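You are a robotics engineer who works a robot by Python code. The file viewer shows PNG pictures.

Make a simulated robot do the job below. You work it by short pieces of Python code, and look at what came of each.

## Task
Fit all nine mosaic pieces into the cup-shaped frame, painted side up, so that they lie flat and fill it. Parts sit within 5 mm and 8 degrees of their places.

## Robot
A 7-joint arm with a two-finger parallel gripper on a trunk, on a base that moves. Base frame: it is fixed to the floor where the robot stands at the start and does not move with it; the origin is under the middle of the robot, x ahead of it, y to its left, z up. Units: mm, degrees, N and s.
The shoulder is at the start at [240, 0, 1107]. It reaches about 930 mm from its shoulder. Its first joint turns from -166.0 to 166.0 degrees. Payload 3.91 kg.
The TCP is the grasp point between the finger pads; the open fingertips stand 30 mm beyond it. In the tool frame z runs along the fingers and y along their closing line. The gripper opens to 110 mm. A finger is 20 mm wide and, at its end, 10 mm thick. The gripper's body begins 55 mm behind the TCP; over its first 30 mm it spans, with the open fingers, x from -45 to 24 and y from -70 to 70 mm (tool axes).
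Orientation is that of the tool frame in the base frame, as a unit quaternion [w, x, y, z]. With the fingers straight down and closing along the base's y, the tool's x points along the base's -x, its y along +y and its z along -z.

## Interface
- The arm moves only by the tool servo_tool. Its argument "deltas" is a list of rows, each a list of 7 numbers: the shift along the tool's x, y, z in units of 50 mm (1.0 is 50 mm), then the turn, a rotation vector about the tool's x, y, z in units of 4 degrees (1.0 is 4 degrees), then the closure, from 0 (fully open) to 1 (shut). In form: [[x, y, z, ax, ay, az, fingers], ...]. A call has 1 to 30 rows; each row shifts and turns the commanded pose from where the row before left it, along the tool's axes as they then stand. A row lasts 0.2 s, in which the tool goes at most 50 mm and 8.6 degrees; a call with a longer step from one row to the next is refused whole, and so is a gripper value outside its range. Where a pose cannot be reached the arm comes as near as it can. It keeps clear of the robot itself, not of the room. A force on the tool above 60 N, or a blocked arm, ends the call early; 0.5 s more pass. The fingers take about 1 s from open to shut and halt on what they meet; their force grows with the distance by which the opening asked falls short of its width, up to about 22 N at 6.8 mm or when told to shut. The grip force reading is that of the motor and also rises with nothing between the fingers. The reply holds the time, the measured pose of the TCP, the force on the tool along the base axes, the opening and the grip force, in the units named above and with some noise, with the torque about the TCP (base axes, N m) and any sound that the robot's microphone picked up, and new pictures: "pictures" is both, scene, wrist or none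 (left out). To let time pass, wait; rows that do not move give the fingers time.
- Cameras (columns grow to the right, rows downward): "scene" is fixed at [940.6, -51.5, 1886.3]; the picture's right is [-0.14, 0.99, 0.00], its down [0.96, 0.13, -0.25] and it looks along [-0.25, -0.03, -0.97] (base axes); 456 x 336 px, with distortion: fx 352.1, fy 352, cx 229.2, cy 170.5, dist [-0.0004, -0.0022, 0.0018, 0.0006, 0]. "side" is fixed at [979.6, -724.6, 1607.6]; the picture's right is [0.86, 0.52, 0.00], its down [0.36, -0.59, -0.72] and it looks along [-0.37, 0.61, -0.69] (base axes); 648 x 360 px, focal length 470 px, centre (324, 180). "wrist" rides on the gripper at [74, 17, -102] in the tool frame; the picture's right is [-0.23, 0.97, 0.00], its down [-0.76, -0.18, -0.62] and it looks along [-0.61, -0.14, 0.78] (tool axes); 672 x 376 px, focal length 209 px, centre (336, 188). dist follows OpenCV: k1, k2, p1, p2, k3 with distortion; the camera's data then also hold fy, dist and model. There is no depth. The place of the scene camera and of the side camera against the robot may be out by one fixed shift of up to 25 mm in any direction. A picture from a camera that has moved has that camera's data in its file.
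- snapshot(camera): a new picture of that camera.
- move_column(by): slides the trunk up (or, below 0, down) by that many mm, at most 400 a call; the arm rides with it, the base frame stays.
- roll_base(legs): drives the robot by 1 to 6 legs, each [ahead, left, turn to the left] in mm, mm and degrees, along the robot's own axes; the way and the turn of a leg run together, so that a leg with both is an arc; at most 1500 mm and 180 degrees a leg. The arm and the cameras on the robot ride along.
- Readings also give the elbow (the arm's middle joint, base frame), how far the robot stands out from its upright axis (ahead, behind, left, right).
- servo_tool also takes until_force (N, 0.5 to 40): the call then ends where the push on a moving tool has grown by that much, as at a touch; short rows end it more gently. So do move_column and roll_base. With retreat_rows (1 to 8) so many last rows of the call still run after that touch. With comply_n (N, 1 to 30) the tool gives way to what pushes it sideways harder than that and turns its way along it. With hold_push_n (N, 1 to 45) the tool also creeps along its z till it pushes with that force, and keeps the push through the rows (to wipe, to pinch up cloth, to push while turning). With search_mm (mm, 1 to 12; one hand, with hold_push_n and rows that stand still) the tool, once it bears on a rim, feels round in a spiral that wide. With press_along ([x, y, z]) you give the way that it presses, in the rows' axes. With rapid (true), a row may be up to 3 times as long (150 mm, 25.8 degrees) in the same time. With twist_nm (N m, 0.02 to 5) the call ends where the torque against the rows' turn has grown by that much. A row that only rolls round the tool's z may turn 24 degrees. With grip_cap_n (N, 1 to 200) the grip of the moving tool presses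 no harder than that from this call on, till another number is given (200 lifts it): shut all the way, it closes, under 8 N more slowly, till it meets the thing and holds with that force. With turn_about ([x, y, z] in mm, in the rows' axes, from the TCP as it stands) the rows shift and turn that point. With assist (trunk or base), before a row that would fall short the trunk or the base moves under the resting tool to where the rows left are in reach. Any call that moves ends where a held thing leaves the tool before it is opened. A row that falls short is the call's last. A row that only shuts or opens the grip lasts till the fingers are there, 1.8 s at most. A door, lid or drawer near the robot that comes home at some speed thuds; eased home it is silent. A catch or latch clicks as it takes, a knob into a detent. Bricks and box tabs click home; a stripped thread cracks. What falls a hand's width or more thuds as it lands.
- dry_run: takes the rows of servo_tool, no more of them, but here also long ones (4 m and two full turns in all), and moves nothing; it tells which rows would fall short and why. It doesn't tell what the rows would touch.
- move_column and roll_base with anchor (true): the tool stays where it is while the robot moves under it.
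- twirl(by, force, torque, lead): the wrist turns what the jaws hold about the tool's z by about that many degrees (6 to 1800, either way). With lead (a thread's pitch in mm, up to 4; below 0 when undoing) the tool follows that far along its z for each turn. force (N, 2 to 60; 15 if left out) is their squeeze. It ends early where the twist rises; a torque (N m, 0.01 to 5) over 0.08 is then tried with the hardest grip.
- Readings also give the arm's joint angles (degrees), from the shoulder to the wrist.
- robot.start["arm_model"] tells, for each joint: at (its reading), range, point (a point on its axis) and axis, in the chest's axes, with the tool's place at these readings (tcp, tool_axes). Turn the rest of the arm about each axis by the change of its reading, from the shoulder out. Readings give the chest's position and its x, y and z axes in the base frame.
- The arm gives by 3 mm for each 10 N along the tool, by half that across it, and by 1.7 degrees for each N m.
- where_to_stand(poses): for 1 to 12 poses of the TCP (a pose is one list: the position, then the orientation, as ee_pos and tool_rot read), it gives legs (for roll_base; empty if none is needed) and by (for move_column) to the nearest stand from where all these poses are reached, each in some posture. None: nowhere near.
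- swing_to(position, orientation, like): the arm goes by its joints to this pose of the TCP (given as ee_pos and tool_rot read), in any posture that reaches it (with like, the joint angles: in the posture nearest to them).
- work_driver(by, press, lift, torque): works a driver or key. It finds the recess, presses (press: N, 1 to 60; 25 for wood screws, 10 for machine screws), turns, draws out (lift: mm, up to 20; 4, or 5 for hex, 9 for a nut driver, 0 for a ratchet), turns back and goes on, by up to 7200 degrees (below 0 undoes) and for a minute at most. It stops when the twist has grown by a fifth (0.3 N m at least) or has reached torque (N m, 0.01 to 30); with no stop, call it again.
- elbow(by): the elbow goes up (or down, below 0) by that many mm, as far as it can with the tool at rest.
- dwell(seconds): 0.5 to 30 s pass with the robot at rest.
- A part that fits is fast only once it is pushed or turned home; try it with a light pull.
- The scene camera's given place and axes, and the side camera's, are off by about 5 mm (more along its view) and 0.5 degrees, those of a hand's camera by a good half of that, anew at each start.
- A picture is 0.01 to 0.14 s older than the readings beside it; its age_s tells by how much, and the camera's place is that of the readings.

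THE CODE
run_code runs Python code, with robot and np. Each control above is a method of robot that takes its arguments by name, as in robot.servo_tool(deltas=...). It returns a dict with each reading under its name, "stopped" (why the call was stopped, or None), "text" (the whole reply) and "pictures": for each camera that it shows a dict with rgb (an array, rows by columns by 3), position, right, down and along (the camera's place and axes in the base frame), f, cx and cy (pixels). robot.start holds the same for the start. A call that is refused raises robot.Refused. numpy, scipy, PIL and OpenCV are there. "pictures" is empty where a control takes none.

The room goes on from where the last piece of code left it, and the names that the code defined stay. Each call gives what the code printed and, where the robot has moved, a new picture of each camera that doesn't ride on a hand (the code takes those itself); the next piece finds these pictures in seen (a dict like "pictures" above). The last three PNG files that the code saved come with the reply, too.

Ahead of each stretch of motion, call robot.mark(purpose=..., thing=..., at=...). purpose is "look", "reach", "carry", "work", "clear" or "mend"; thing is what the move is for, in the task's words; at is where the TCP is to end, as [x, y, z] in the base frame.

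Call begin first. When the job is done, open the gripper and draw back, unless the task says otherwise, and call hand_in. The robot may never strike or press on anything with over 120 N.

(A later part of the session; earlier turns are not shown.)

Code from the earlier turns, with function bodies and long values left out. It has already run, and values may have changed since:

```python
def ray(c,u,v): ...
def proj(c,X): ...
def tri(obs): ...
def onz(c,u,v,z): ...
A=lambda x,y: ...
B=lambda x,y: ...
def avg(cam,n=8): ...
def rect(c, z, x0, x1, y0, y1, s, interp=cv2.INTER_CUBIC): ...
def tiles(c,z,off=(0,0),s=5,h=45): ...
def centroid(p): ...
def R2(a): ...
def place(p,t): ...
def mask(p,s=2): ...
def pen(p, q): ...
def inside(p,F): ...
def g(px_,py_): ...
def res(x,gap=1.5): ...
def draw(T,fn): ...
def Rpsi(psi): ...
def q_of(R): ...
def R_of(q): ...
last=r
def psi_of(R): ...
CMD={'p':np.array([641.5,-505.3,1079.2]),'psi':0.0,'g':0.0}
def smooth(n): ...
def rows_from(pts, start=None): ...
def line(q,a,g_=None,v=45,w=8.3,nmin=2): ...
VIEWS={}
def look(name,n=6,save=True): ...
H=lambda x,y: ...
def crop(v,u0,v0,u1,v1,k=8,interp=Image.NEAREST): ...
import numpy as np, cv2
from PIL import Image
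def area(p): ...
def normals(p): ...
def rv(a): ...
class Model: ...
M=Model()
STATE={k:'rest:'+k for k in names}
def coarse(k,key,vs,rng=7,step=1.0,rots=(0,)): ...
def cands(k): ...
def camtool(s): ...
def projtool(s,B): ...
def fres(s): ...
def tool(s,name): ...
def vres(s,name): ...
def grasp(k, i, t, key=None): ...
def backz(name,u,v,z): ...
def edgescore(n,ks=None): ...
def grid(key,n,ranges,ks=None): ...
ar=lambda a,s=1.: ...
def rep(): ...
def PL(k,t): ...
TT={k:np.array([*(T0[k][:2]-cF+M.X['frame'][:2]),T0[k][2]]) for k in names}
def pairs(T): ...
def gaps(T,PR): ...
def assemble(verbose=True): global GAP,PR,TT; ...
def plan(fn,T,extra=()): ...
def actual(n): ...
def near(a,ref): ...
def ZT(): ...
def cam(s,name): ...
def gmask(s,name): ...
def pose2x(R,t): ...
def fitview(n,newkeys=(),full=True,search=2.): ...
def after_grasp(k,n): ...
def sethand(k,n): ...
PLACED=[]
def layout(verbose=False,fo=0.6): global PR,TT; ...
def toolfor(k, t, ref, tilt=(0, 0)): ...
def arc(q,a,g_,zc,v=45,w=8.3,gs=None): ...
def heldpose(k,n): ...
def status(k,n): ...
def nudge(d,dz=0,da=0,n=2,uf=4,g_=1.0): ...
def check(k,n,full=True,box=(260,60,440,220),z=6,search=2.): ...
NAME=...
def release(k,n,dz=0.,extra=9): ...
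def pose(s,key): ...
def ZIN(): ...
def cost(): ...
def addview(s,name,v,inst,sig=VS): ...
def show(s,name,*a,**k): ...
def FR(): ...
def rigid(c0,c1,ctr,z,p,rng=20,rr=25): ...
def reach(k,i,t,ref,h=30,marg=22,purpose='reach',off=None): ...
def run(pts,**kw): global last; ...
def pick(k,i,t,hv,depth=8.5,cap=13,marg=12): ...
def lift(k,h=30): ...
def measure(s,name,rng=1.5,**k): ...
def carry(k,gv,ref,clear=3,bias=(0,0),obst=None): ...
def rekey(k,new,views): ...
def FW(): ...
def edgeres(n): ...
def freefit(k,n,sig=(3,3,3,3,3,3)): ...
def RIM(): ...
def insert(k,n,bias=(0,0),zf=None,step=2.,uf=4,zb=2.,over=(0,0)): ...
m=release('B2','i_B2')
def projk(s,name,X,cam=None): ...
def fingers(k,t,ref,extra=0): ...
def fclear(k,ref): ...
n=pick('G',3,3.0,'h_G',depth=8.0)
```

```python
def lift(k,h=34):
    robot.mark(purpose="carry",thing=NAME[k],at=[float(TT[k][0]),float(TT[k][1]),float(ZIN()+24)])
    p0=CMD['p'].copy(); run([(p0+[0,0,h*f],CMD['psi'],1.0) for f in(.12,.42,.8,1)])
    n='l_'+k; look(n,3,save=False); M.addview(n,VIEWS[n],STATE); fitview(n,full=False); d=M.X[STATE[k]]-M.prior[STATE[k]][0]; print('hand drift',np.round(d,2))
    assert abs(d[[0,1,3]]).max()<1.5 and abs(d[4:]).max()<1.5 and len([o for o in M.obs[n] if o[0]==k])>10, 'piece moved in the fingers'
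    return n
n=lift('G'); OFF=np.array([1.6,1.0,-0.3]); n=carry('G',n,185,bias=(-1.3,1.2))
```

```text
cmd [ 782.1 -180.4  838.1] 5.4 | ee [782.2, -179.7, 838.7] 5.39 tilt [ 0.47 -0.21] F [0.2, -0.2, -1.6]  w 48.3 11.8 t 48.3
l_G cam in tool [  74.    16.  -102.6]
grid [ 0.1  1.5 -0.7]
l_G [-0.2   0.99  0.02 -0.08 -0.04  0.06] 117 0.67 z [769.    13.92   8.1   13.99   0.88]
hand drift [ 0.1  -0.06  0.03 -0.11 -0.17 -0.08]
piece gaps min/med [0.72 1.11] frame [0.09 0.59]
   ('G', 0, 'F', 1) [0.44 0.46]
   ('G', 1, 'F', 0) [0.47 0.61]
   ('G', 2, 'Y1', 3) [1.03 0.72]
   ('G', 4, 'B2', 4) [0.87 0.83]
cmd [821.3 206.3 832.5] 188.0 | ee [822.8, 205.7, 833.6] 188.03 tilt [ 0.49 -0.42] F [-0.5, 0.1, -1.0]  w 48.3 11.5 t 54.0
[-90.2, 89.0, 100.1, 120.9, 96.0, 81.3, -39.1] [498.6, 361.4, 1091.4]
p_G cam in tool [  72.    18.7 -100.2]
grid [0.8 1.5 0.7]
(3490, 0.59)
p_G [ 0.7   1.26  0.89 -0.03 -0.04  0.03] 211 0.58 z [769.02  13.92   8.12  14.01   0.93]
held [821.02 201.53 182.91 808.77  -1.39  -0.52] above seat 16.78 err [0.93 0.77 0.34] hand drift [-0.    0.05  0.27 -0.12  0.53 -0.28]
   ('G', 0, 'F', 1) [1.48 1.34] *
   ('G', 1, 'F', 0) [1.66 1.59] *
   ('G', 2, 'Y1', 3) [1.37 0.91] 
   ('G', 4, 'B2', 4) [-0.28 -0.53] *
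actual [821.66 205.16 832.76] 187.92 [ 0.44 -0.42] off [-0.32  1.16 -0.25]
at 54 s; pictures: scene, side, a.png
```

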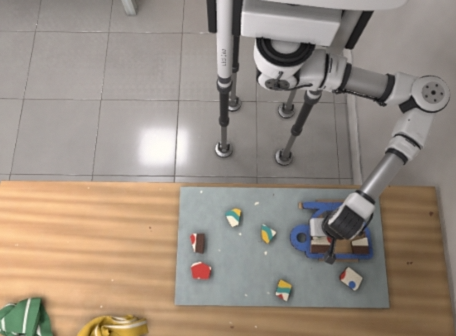

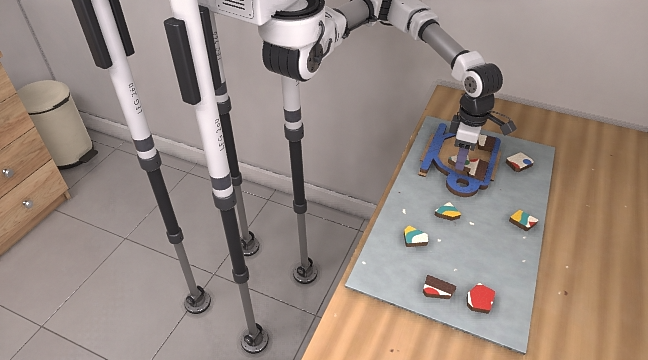

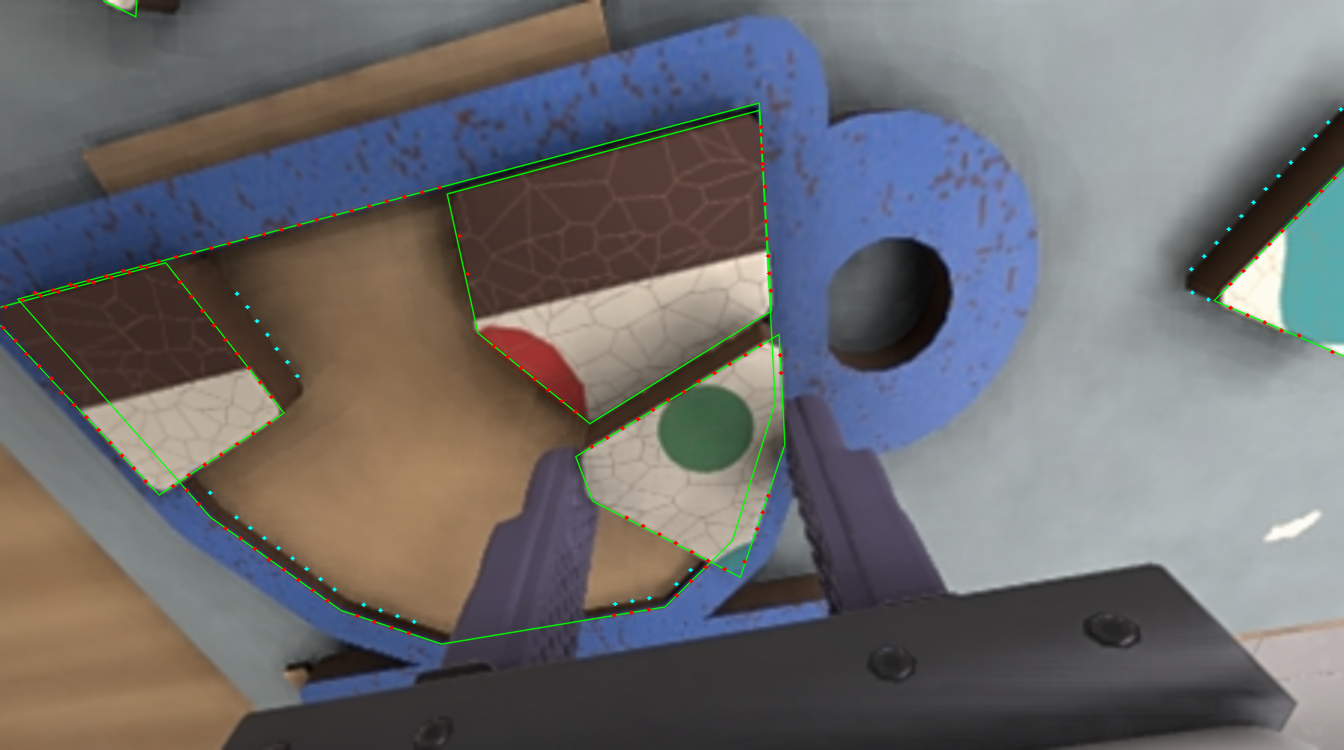

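```python
r=insert('G','p_G',bias=(-1.3,0.6),over=(0.3,-0.1),step=2.5,zf=RIM()+1.2); x=check('G','i_G',box=(230,40,470,230),z=5)
```

```text
shift [-0.91 -0.77] -0.34 -16.78
cmd [820.7 205.4 815.7] 187.7 | ee [819.7, 206.7, 816.9] 187.91 tilt [ 0.49 -0.43] F [0.3, -0.3, -0.9] [0.02, -0.07, -0.25] w 48.3 10.7 t 56.5
i_G cam in tool [  73.3   19.8 -101.1]
grid [0.1 0.8 0. ]
(3698, 0.58)
i_G [ 0.35  0.58  0.01  0.02  0.15 -0.  ] 208 0.48 z [769.    13.94   8.15  14.04   0.92]
held [819.03 200.84 182.88 792.07  -1.61  -0.44] above seat 0.05 err [-1.06  0.09  0.31] hand drift [-0.    0.08  0.33 -0.16  0.73 -0.38]
   ('G', 0, 'F', 1) [0.97 0.82] *
   ('G', 1, 'F', 0) [0.51 0.49] *
   ('G', 2, 'Y1', 3) [ 0.21 -0.19] 
   ('G', 4, 'B2', 4) [1.77 1.52] *
actual [819.67 204.51 816.1 ] 187.82 [ 0.42 -0.42] off [ 1.06  0.94 -0.36]
at 57 s; pictures: scene, side, a.png
```

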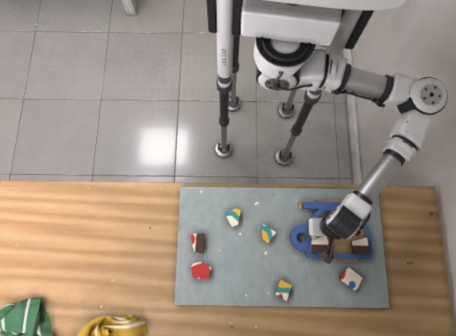

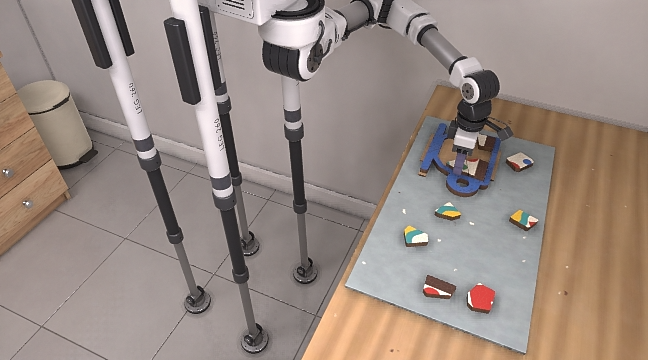

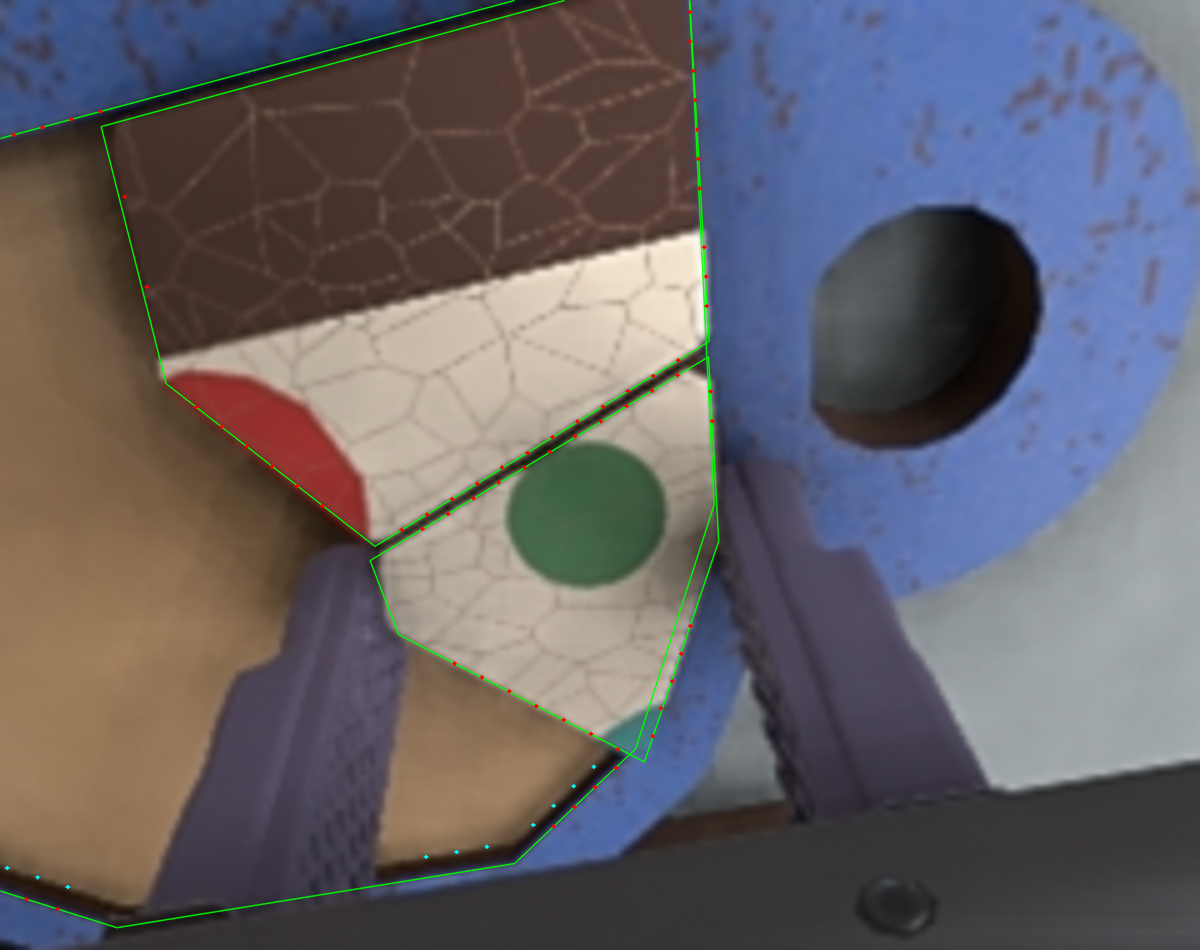

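```python
r=nudge((1.15,-0.2),da=-0.2); x=check('G','j_G',box=(230,40,470,230),z=5)
```

```text
cmd [821.9 205.2 815.7] 187.5 | ee [821.0, 205.7, 816.3] 187.46 tilt [ 0.49 -0.54] F [0.0, -0.3, -0.4] [0.14, -0.34, -0.29] w 48.3 11.8 t 57.7
mean force [0.14, -0.34, -0.29]
j_G cam in tool [  73.9   19.4 -101.6]
grid [0.8 0.8 0. ]
(3890, 0.58)
j_G [ 0.56  0.85  0.07 -0.01 -0.04  0.  ] 192 0.55 z [768.96  13.96   8.17  14.05   0.88]
held [820.98 200.92 182.39 792.03  -1.62  -0.41] above seat 0.06 err [ 0.89  0.16 -0.18] hand drift [-0.02  0.07  0.35 -0.16  0.75 -0.4 ]
   ('G', 0, 'F', 1) [0.77 0.78] *
   ('G', 1, 'F', 0) [1.15 1.41] *
   ('G', 2, 'Y1', 3) [1.5  1.41] 
   ('G', 4, 'B2', 4) [-0.2  -0.07] *
actual [821.65 204.56 816.07] 187.31 [ 0.42 -0.41] off [ 0.23  0.69 -0.34]
at 58 s; pictures: scene, side, a.png
```

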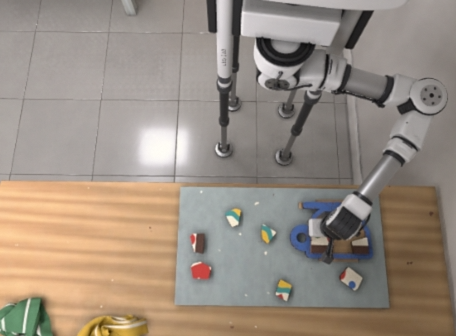

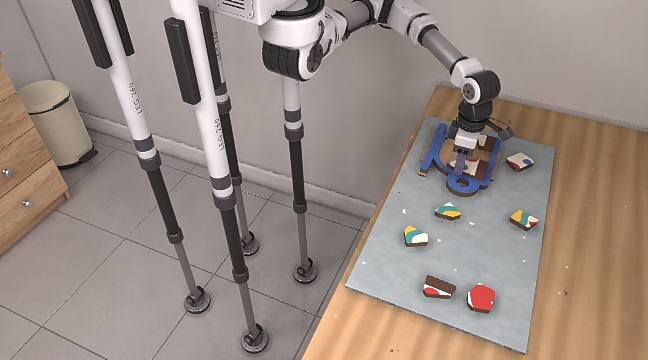

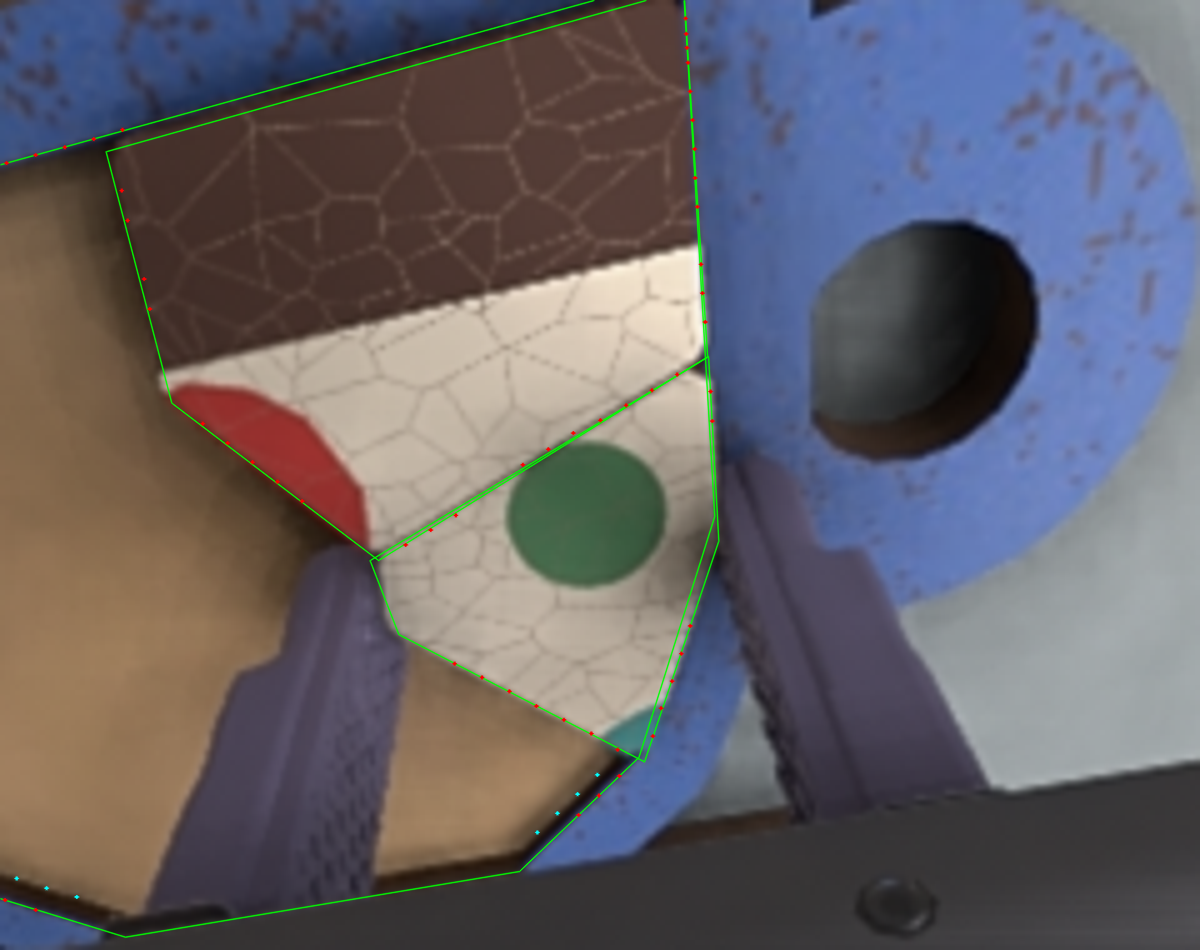

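```python
CNT=[0]
def newkey(k,views,sig=(.6,.6,.8,.05,.05,.05)):
    CNT[0]+=1; old=STATE[k]; key=('frame:n%d'%CNT[0]) if k=='F' else 'in:%s:n%d'%(k,CNT[0]); x=M.X[old].copy(); x[3:]=0
    M.add(key,x,sig if k!='F' else (1,1,.5,0,0,0))
    if views: rekey(k,key,views)
    STATE[k]=key; return key
def movedtest(n,ks=None):
    out={}
    for k in ks or PLACED:
        if len([o for o in M.obs[n] if o[0]==k])<8: continue
        old=M.views[n]['inst'][k]; st=STATE[k]; key='in:'+k+':tmp'; M.add(key,M.X[old],(1,1,1,0,0,0)); v0=M.X['v:'+n].copy(); rekey(k,key,[n])
        M.solve(free=[key,'v:'+n],views=[n],it=4); out[k]=np.round(M.X[key]-M.X[old],2)[:3].tolist()
        rekey(k,old,[n]); STATE[k]=st; M.X['v:'+n]=v0; del M.X[key],M.prior[key]
    print('moved?',out); return out
movedtest('i_G'); movedtest('j_G')
newkey('B2',['j_G']); M.solve(free=[STATE['B2'],'v:j_G'],views=['j_G']); M.measure('j_G',1.2)
m=release('G','j_G'); movedtest(m); freefit('G',m); layout(True)
```

```text
moved? {'B3': [-0.0, -0.01, 0.12], 'B2': [-0.02, 0.05, 0.03]}
moved? {'B3': [-0.02, 0.06, 0.06], 'B2': [0.36, 0.03, -0.14]}
cmd [821.9 205.2 815.7] 187.5 | ee [821.0, 205.7, 816.3] 187.46 tilt [ 0.49 -0.54] F [0.5, 1.0, 1.1] [0.07, -0.16, 0.32] w 56.8 0.2 t 58.5
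r_G cam in tool [  73.9   19.3 -101.6]
grid [0.8 0.8 0. ]
grid in:G [0.75 0.   0.  ]
(4088, 0.58)
r_G [ 0.49  0.67  0.07 -0.   -0.05  0.01] 193 0.52 z [768.93  13.97   8.18  14.06   0.82]
moved on release [ 0.57 -0.2   0.34  0.01 -0.03  0.04] err [ 1.47 -0.06  0.16]
piece gaps min/med [0.99 1.25] frame [0.41 0.83]
   ('G', 0, 'F', 1) [0.73 0.59]
   ('G', 1, 'F', 0) [1.2  1.25]
   ('G', 2, 'Y1', 3) [1.28 1.09]
   ('G', 4, 'B2', 4) [-0.22 -0.57]
moved? {'B3': [-0.01, 0.02, 0.05], 'B2': [0.05, 0.0, 0.05], 'G': [0.0, 0.0, 0.0]}
G r_G top above rim 8.78 d [-0.01  0.01 -0.04 -0.14 -0.63  0.88] sd [0.6  0.22 0.2  1.12 1.22 1.2 ]
piece gaps min/med [0.99 1.25] frame [0.41 0.83]
   ('G', 0, 'F', 1) [0.73 0.59]
   ('G', 1, 'F', 0) [1.2  1.25]
   ('G', 2, 'Y1', 3) [1.28 1.09]
   ('G', 4, 'B2', 4) [-0.22 -0.57]
   ('Y1', 0, 'F', 6) [1.21 1.48]
   ('Y1', 1, 'Y3', 3) [1.21 1.05]
   ('Y1', 2, 'R', 5) [1.26 1.34]
   ('Y1', 4, 'F', 7) [0.51 0.42]
   ('Y2', 0, 'U', 0) [1.11 1.23]
   ('Y2', 1, 'Y3', 1) [1.04 1.21]
   ('Y2', 2, 'F', 6) [0.67 0.86]
   ('Y2', 3, 'F', 5) [1.11 1.16]
   ('Y2', 4, 'F', 4) [1.65 0.41]
   ('B1', 0, 'F', 2) [0.59 0.42]
   ('B1', 1, 'B2', 1) [1.26 1.17]
   ('B1', 2, 'R', 2) [1.4  1.31]
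   ('B1', 3, 'U', 4) [1.72 1.39]
   ('B1', 4, 'B3', 2) [1.05 1.57]
   ('R', 0, 'Y3', 2) [1.54 1.51]
   ('R', 1, 'U', 5) [1.08 1.23]
   ('R', 3, 'B2', 0) [1.45 0.99]
   ('B2', 2, 'F', 2) [0.31 0.37]
   ('B2', 3, 'F', 1) [1.04 0.89]
   ('Y3', 0, 'F', 6) [0.83 1.1 ]
   ('B3', 0, 'F', 3) [0.74 0.29]
   ('B3', 1, 'F', 2) [0.18 0.04]
   ('B3', 3, 'U', 3) [1.48 1.1 ]
   ('U', 1, 'F', 4) [0.56 0.84]
   ('U', 2, 'F', 3) [1.59 0.51]
at 59 s; pictures: scene, side, a.png
```

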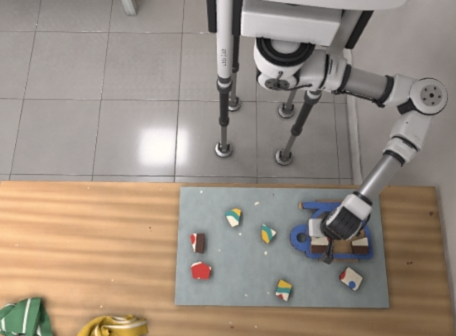

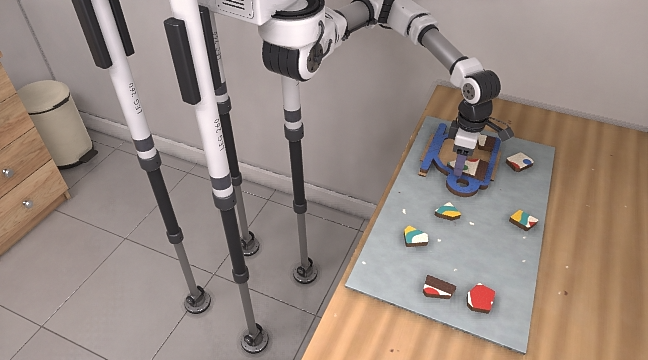

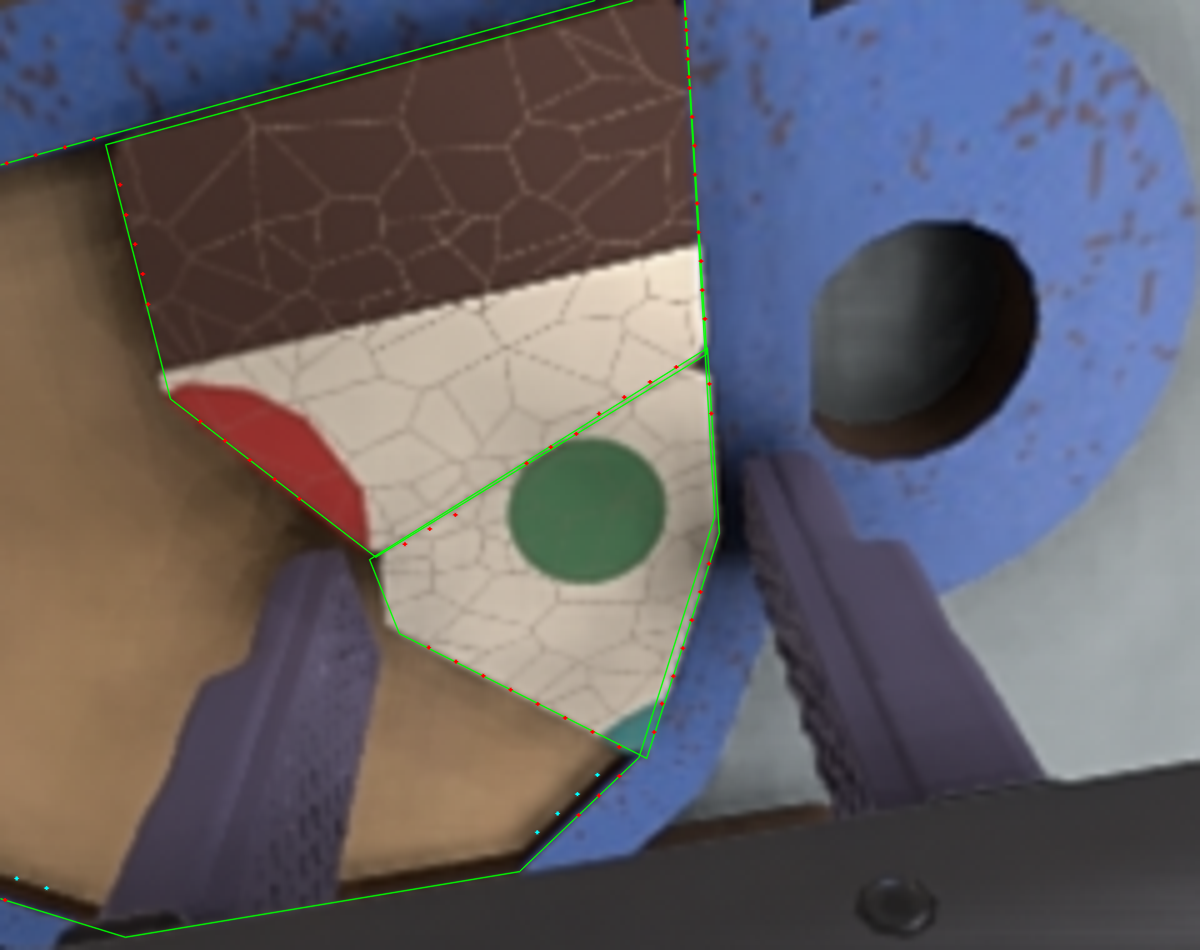

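```python
_grasp=grasp
def grasp(k,i,t,key=None):
    if not isinstance(i,tuple): return _grasp(k,i,t,key)
    # two-sided grip on edges i=(a,b); pad centre t mm from the centroid toward the narrow side
    W=M.verts(k,key or STATE[k])[:,:2]; N=normals(W); n=N[i[0]]-N[i[1]]; n/=np.linalg.norm(n); e=np.array([-n[1],n[0]])
    if e@(N[i[0]]+N[i[1]])<0: e=-e
    c=centroid(W)+e*t
    S=np.concatenate([W[j]+np.outer(np.linspace(0,1,200),W[(j+1)%len(W)]-W[j]) for j in range(len(W))]); d=(S[abs((S-c)@e)<=10]-c)@n
    return c+n*(d.max()+d.min())/2,(np.degrees(np.arctan2(n[1],n[0]))-90)%180,d.max()-d.min()
def showgrasp(k,i,t,fn='b.png'):
    c,a,w=grasp(k,i,t); W=M.verts(k,STATE[k])[:,:2]; cc=M.X[STATE[k]]; Fg=[np.array([[-10,sg*w/2],[10,sg*w/2],[10,sg*(w/2+14.5)],[-10,sg*(w/2+14.5)]])@R2(a).T+c for sg in(1,-1)]
    Fg=[(f-cc[:2])@R2(TT[k][2]-cc[2]).T+TT[k][:2] for f in Fg]; ce=centroid(PL(k,TT[k])); plan(fn,TT,Fg+[ce+np.array([[1,0],[0,1],[-1,0],[0,-1]])])
    print(k,'psi pick',round(a,1),'place',round((a+TT[k][2]-cc[2])%180,1),'w',round(w,1),'clear',{j:round(float(min(pen(f,PL(j,TT[j])) for f in Fg)),1) for j in PLACED})
showgrasp('B1',(0,2),8.5)
OFF=np.array([1.2,0.8,-1.5])
n=reach('B1',(0,2),8.5,190); fitview(n,search=3); M.show(n,'a.png',(112,0,560,250),3,mask=False)
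```

```text
B1 psi pick 14.0 place 107.3 w 37.0 clear {'B3': 25.4, 'B2': 9.6, 'G': 22.5}
cmd [ 915.1 -157.   841.4] 194.0 | ee [914.6, -155.5, 843.5] 193.78 tilt [ 0.58 -0.05] F [-0.1, 0.7, -0.2]  w 59.2 0.1 t 61.8
[-35.1, 86.0, 95.5, 108.4, 96.0, 85.9, -87.5] [779.0, 178.1, 1078.8]
h_B1 cam in tool [  72.9   19.  -102.3]
grid [ 1.2  1.2 -1.4]
(4202, 0.58)
h_B1 [ 0.53  1.16 -0.87 -0.05 -0.1   0.  ] 114 0.49 z [768.97  13.98   8.17  14.05   0.87]
at 62 s; pictures: scene, side, b.png, a.png
```

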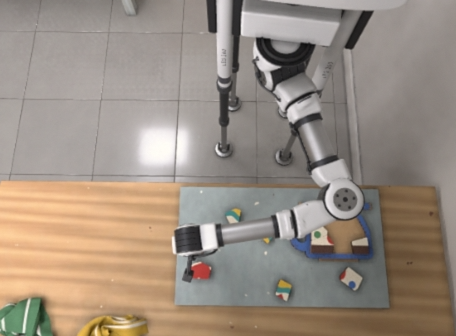

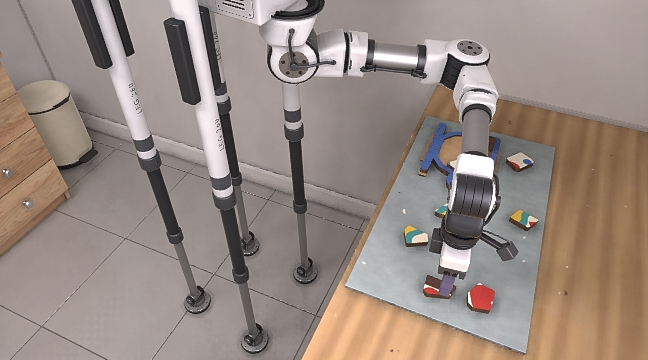

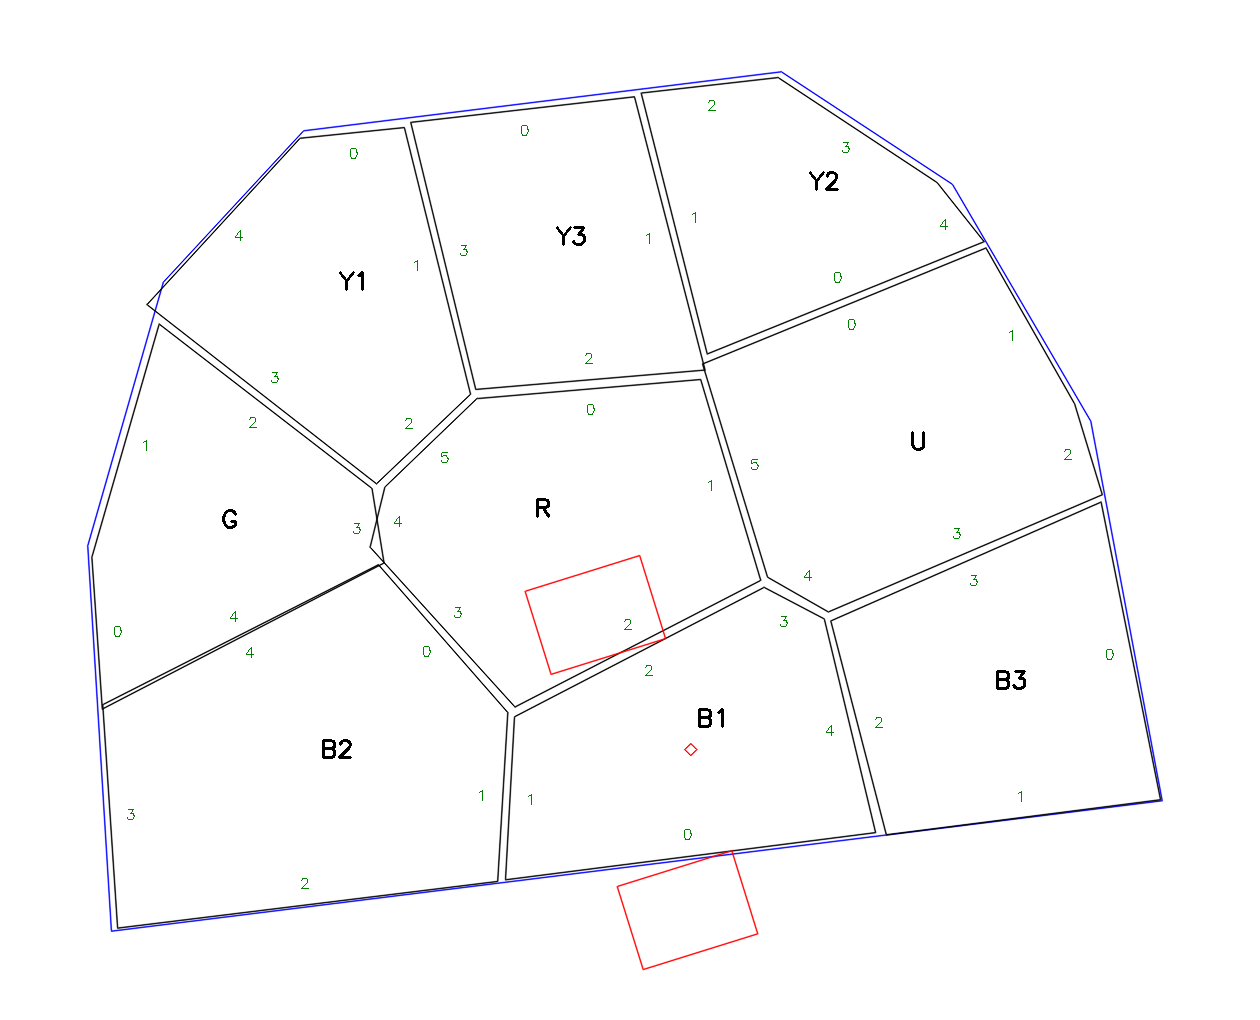

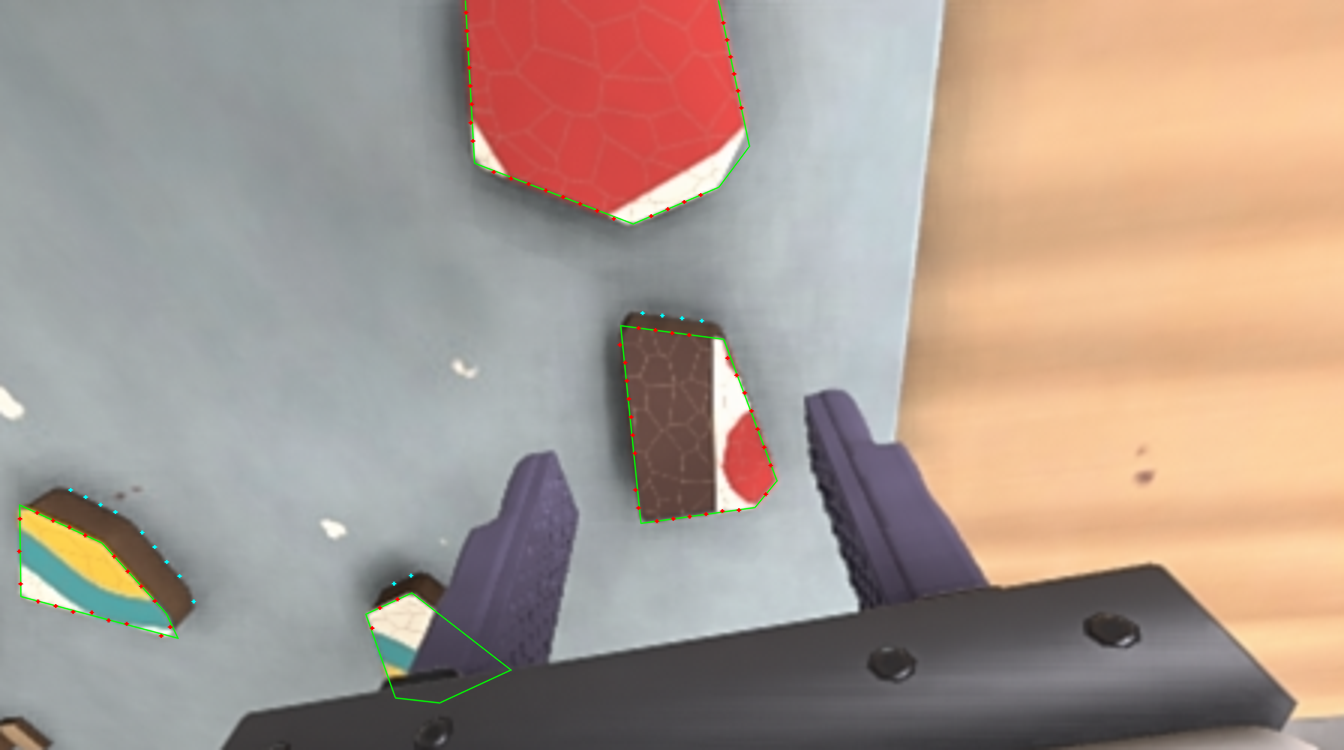

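```python
g_=pick('B1',(0,2),8.5,'h_B1',depth=8.5); n=lift('B1')
im=np.hstack([np.array(crop(VIEWS[a],270,90,410,220,5,Image.BICUBIC)) for a in(g_,n)]); Image.fromarray(im).save('b.png')
```

```text
actual [ 914.4 -156.4  843.1] 193.76 [0.5 0. ] off [ 0.7  -0.6  -1.67] grasp [ 913.8 -158.1] 193.9 37.1
cmd [ 914.5 -158.7  804.3] 194.2 | ee [914.1, -159.4, 806.3] 194.14 tilt [0.33 0.16] F [0.3, 0.1, -0.7] [0.15, 0.07, 0.12] w 36.6 13.1 t 64.1
g_B1 cam in tool [  72.7   18.1 -102.5]
grid [0.8 1.5 0. ]
grid rest:B1:g_B1 [ 0.  -1.5  0. ]
(4286, 0.58)
g_B1 [ 0.44  0.97 -0.32  0.11 -0.11  0.06] 84 0.64 z [769.    13.99   8.17  14.06   0.88]
moved by grasp [ 0.58 -1.87  0.08 -0.06  0.07 -0.09] in hand [  7.68  -0.13 166.07 -23.23  -0.13  -0.39] depth 6.77
actual [ 913.82 -159.87  806.22] 194.01 [0.5  0.04] off [ 0.72  1.14 -1.91]
true depth 8.29
cmd [ 914.5 -158.7  838.3] 194.2 | ee [914.5, -159.3, 840.8] 194.02 tilt [0.34 0.04] F [-0.4, 0.7, 0.1]  w 36.6 13.3 t 65.4
l_B1 cam in tool [  72.7   17.6 -101.5]
grid [-0.6  0.1  0.7]
l_B1 [-0.38  0.46  0.09  0.04  0.06 -0.01] 121 0.67 z [769.    13.99   8.17  14.06   0.88]
hand drift [-0.11 -0.48  0.31 -0.01  0.15  0.06]
at 65 s; pictures: scene, side, a.png, b.png
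```

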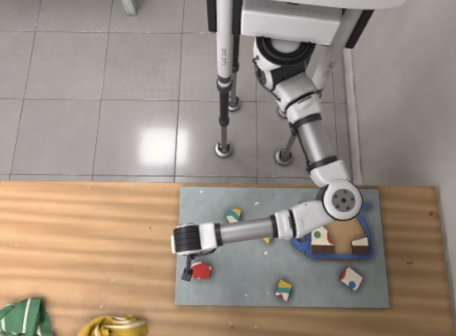

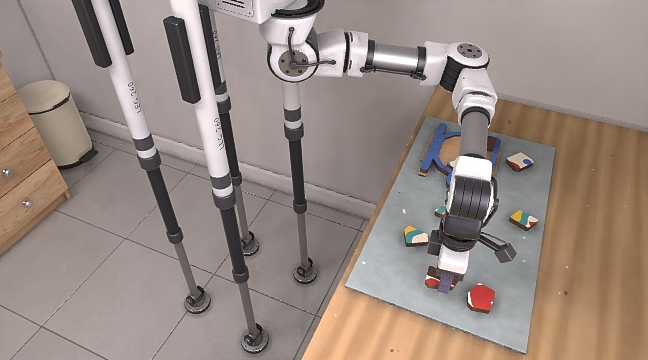

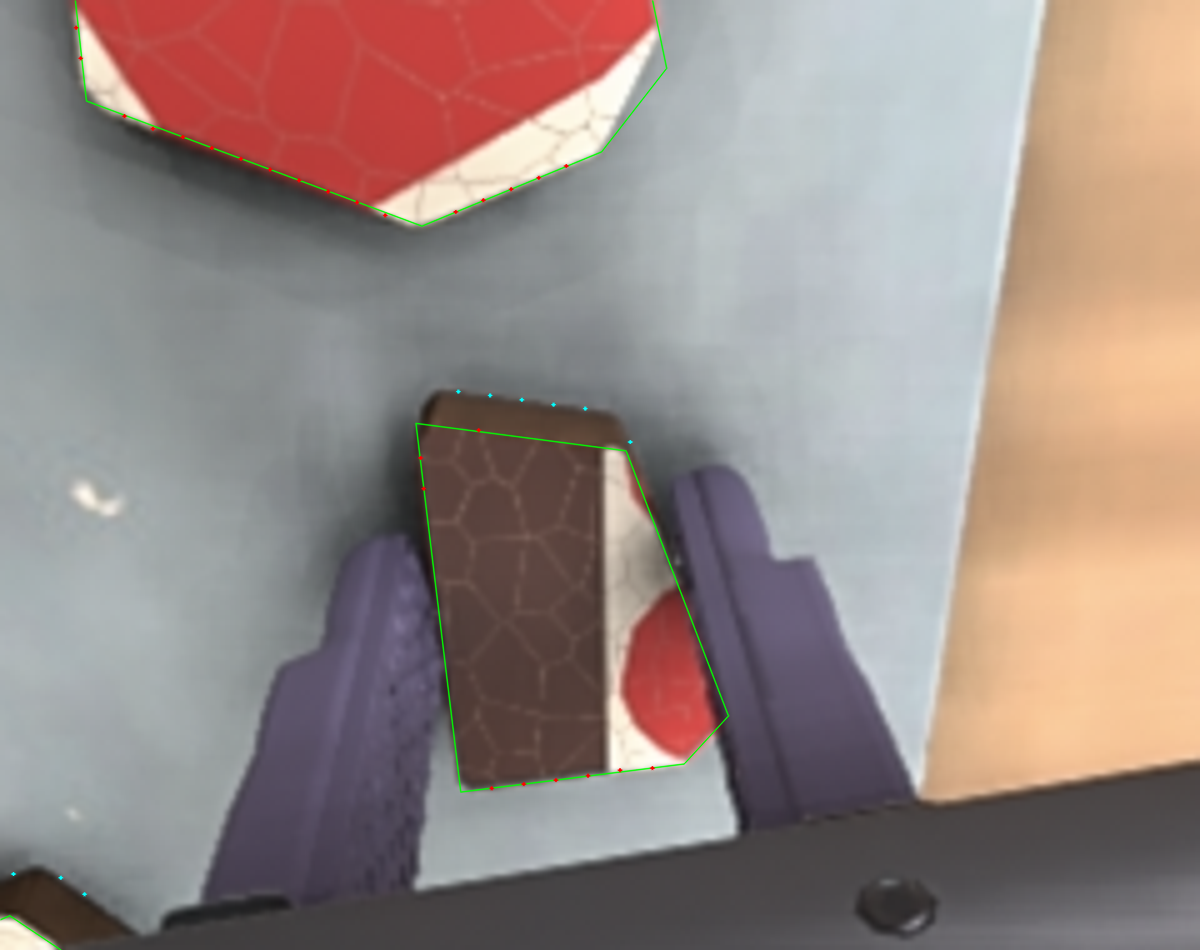

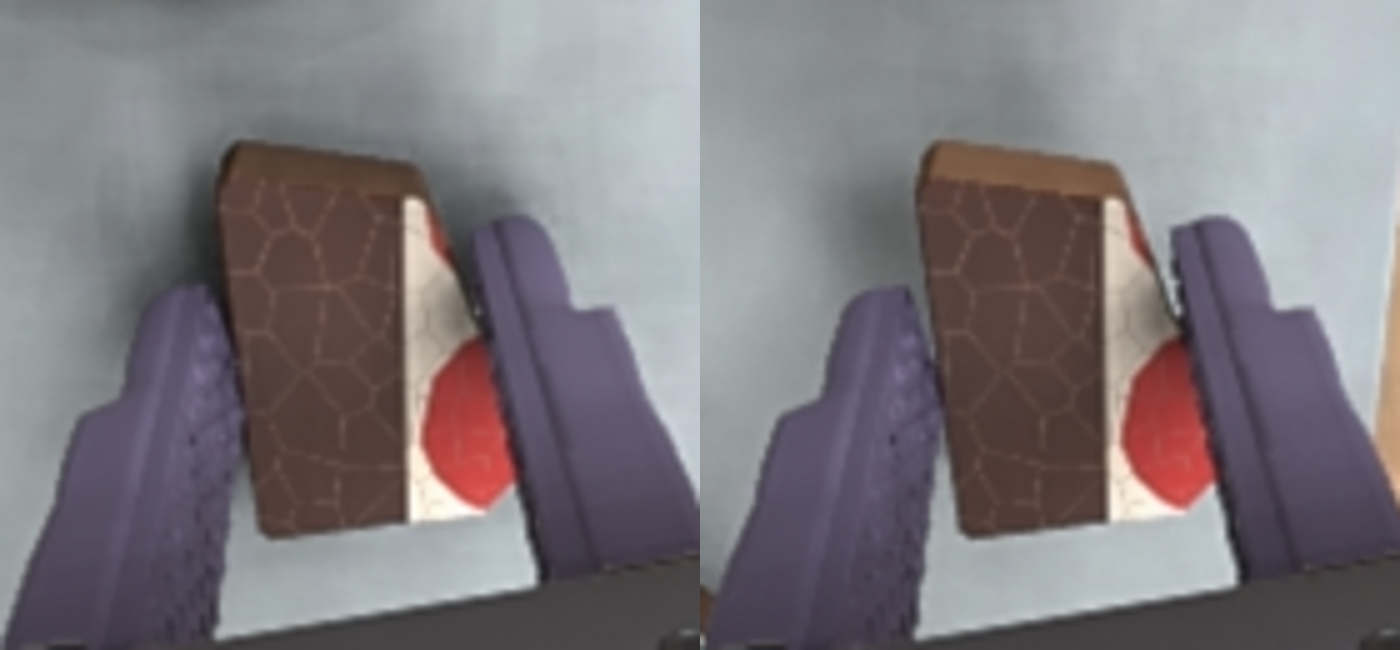

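```python
def seed(k,j,n,u,v):
    M.cur=n; R,t=M.pose(M.views[n]['inst'][k]); X=backz(n,u,v,t[2]); p=(R.T@(X-t))[:2]; print(k,j,np.round(p-M.X['s:'+k][j],2)); M.X['s:'+k][j]=p; M.prior['s:'+k][0][j]=p
C5=lambda x,y:(230+(x+.5)/5-.5,40+(y+.5)/5-.5)
seed('R',4,'g_B1',*C5(659,35)); seed('G',4,'r_G',*C5(379,556)); seed('G',3,'r_G',*C5(388,627))
for n_ in M.views: M.measure(n_,1.5)
M.solve(it=3)
for k,e in(('R',4),('G',3),('U',2),('Y2',4),('U',4),('B1',3)): print(k,e,sum(1 for n_ in M.obs for o in M.obs[n_] if o[0]==k and o[2]==e and o[3]==0))
OFF=np.array([0.9,0.9,-0.4]); n=carry('B1','l_B1',106,bias=(-0.6,0),clear=3.5)
```

```text
R 4 [2.85 1.02]
G 4 [-0.3   1.65]
G 3 [-1.4  -1.45]
R 4 11
G 3 3
U 2 2
Y2 4 18
U 4 4
B1 3 4
piece gaps min/med [0.97 1.26] frame [0.48 0.8 ]
   ('B1', 0, 'F', 2) [0.55 0.48]
   ('B1', 1, 'B2', 1) [1.71 1.2 ]
   ('B1', 2, 'R', 2) [1.27 1.29]
   ('B1', 3, 'U', 4) [1.84 1.54]
   ('B1', 4, 'B3', 2) [1.14 1.67]
cmd [862.1 273.1 832.4] 107.2 | ee [862.8, 274.2, 831.9] 107.5 tilt [ 0.37 -0.27] F [-0.1, 0.4, 0.5]  w 36.6 13.2 t 68.6
[-87.3, 91.0, 100.9, 106.7, 92.1, 78.8, 53.3] [515.8, 360.9, 1102.0]
p_B1 cam in tool [  74.7   19.3 -102.5]
grid [-0.6  0.1 -0.7]
(4690, 0.61)
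p_B1 [-0.24  0.04 -0.13 -0.03 -0.04  0.05] 171 0.6 z [768.95  14.03   8.21  14.12   0.78]
held [859.31 280.28 -86.38 809.05   0.2   -0.55] above seat 17.08 err [-0.57  0.68  0.21] hand drift [-0.05 -0.2   0.26 -0.04 -0.06  0.02]
   ('B1', 0, 'F', 2) [1.1  0.89] *
   ('B1', 1, 'B2', 1) [2.3  1.78] *
   ('B1', 2, 'R', 2) [1.14 1.03] 
   ('B1', 3, 'U', 4) [0.94 0.63] 
   ('B1', 4, 'B3', 2) [0.37 0.78] *
actual [861.06 272.98 832.36] 107.28 [ 0.48 -0.2 ] off [1.03 0.13 0.  ]
at 69 s; pictures: scene, side, a.png
```

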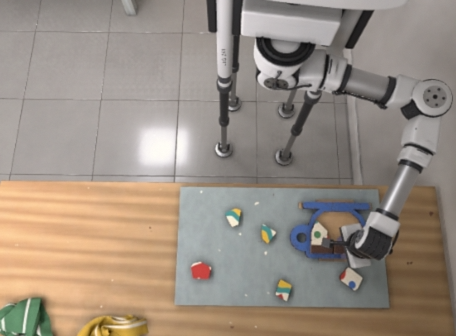

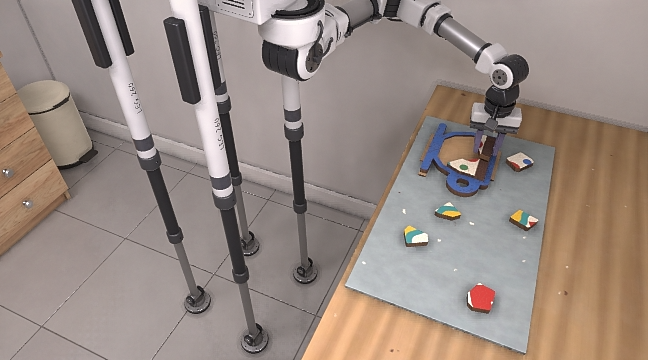

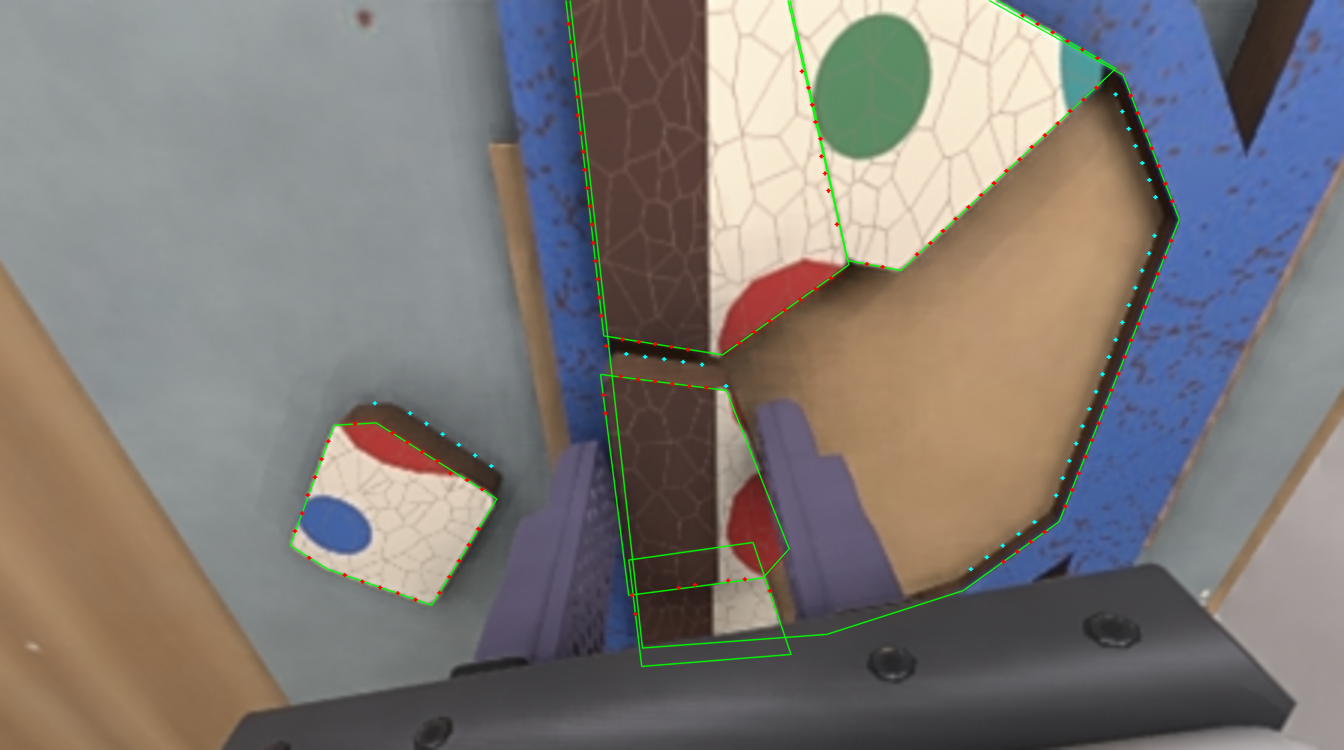

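```python
r=insert('B1','p_B1',bias=(-0.57,0),step=2.0,zf=RIM()+1.0,uf=3); x=check('B1','i_B1',box=(230,40,470,230),z=5); movedtest('i_B1')
```

```text
shift [ 0.54 -0.69] -0.21 -16.73
cmd [862.6 272.4 815.6] 107.0 | ee [862.2, 271.5, 815.1] 106.83 tilt [ 0.28 -0.2 ] F [-0.5, -0.1, 0.6] [-0.23, 0.62, 0.24] w 36.6 12.9 t 71.5
i_B1 cam in tool [  73.7   17.5 -102.1]
grid [ 0.8 -1.3  0.7]
(4859, 0.62)
i_B1 [ 0.57 -0.59  0.53 -0.19 -0.05  0.06] 169 0.67 z [768.94  14.02   8.21  14.12   0.78]
held [860.62 278.18 -87.17 792.29   0.12  -0.31] above seat 0.34 err [ 0.75 -1.42 -0.58] hand drift [-0.06 -0.26 -0.05 -0.03  0.02 -0.02]
   ('B1', 0, 'F', 2) [-0.4   0.08] *
   ('B1', 1, 'B2', 1) [ 0.06 -0.28] *
   ('B1', 2, 'R', 2) [1.17 1.58] 
   ('B1', 3, 'U', 4) [3.12 2.97] 
   ('B1', 4, 'B3', 2) [2.6 3.4] *
actual [862.33 270.9  815.6 ] 106.8 [ 0.32 -0.31] off [0.31 1.53 0.03]
moved? {'B3': [0.01, -0.04, -0.33], 'B2': [0.11, -0.64, 0.07], 'G': [-0.1, 0.04, -0.17]}
at 72 s; pictures: scene, side, a.png
```

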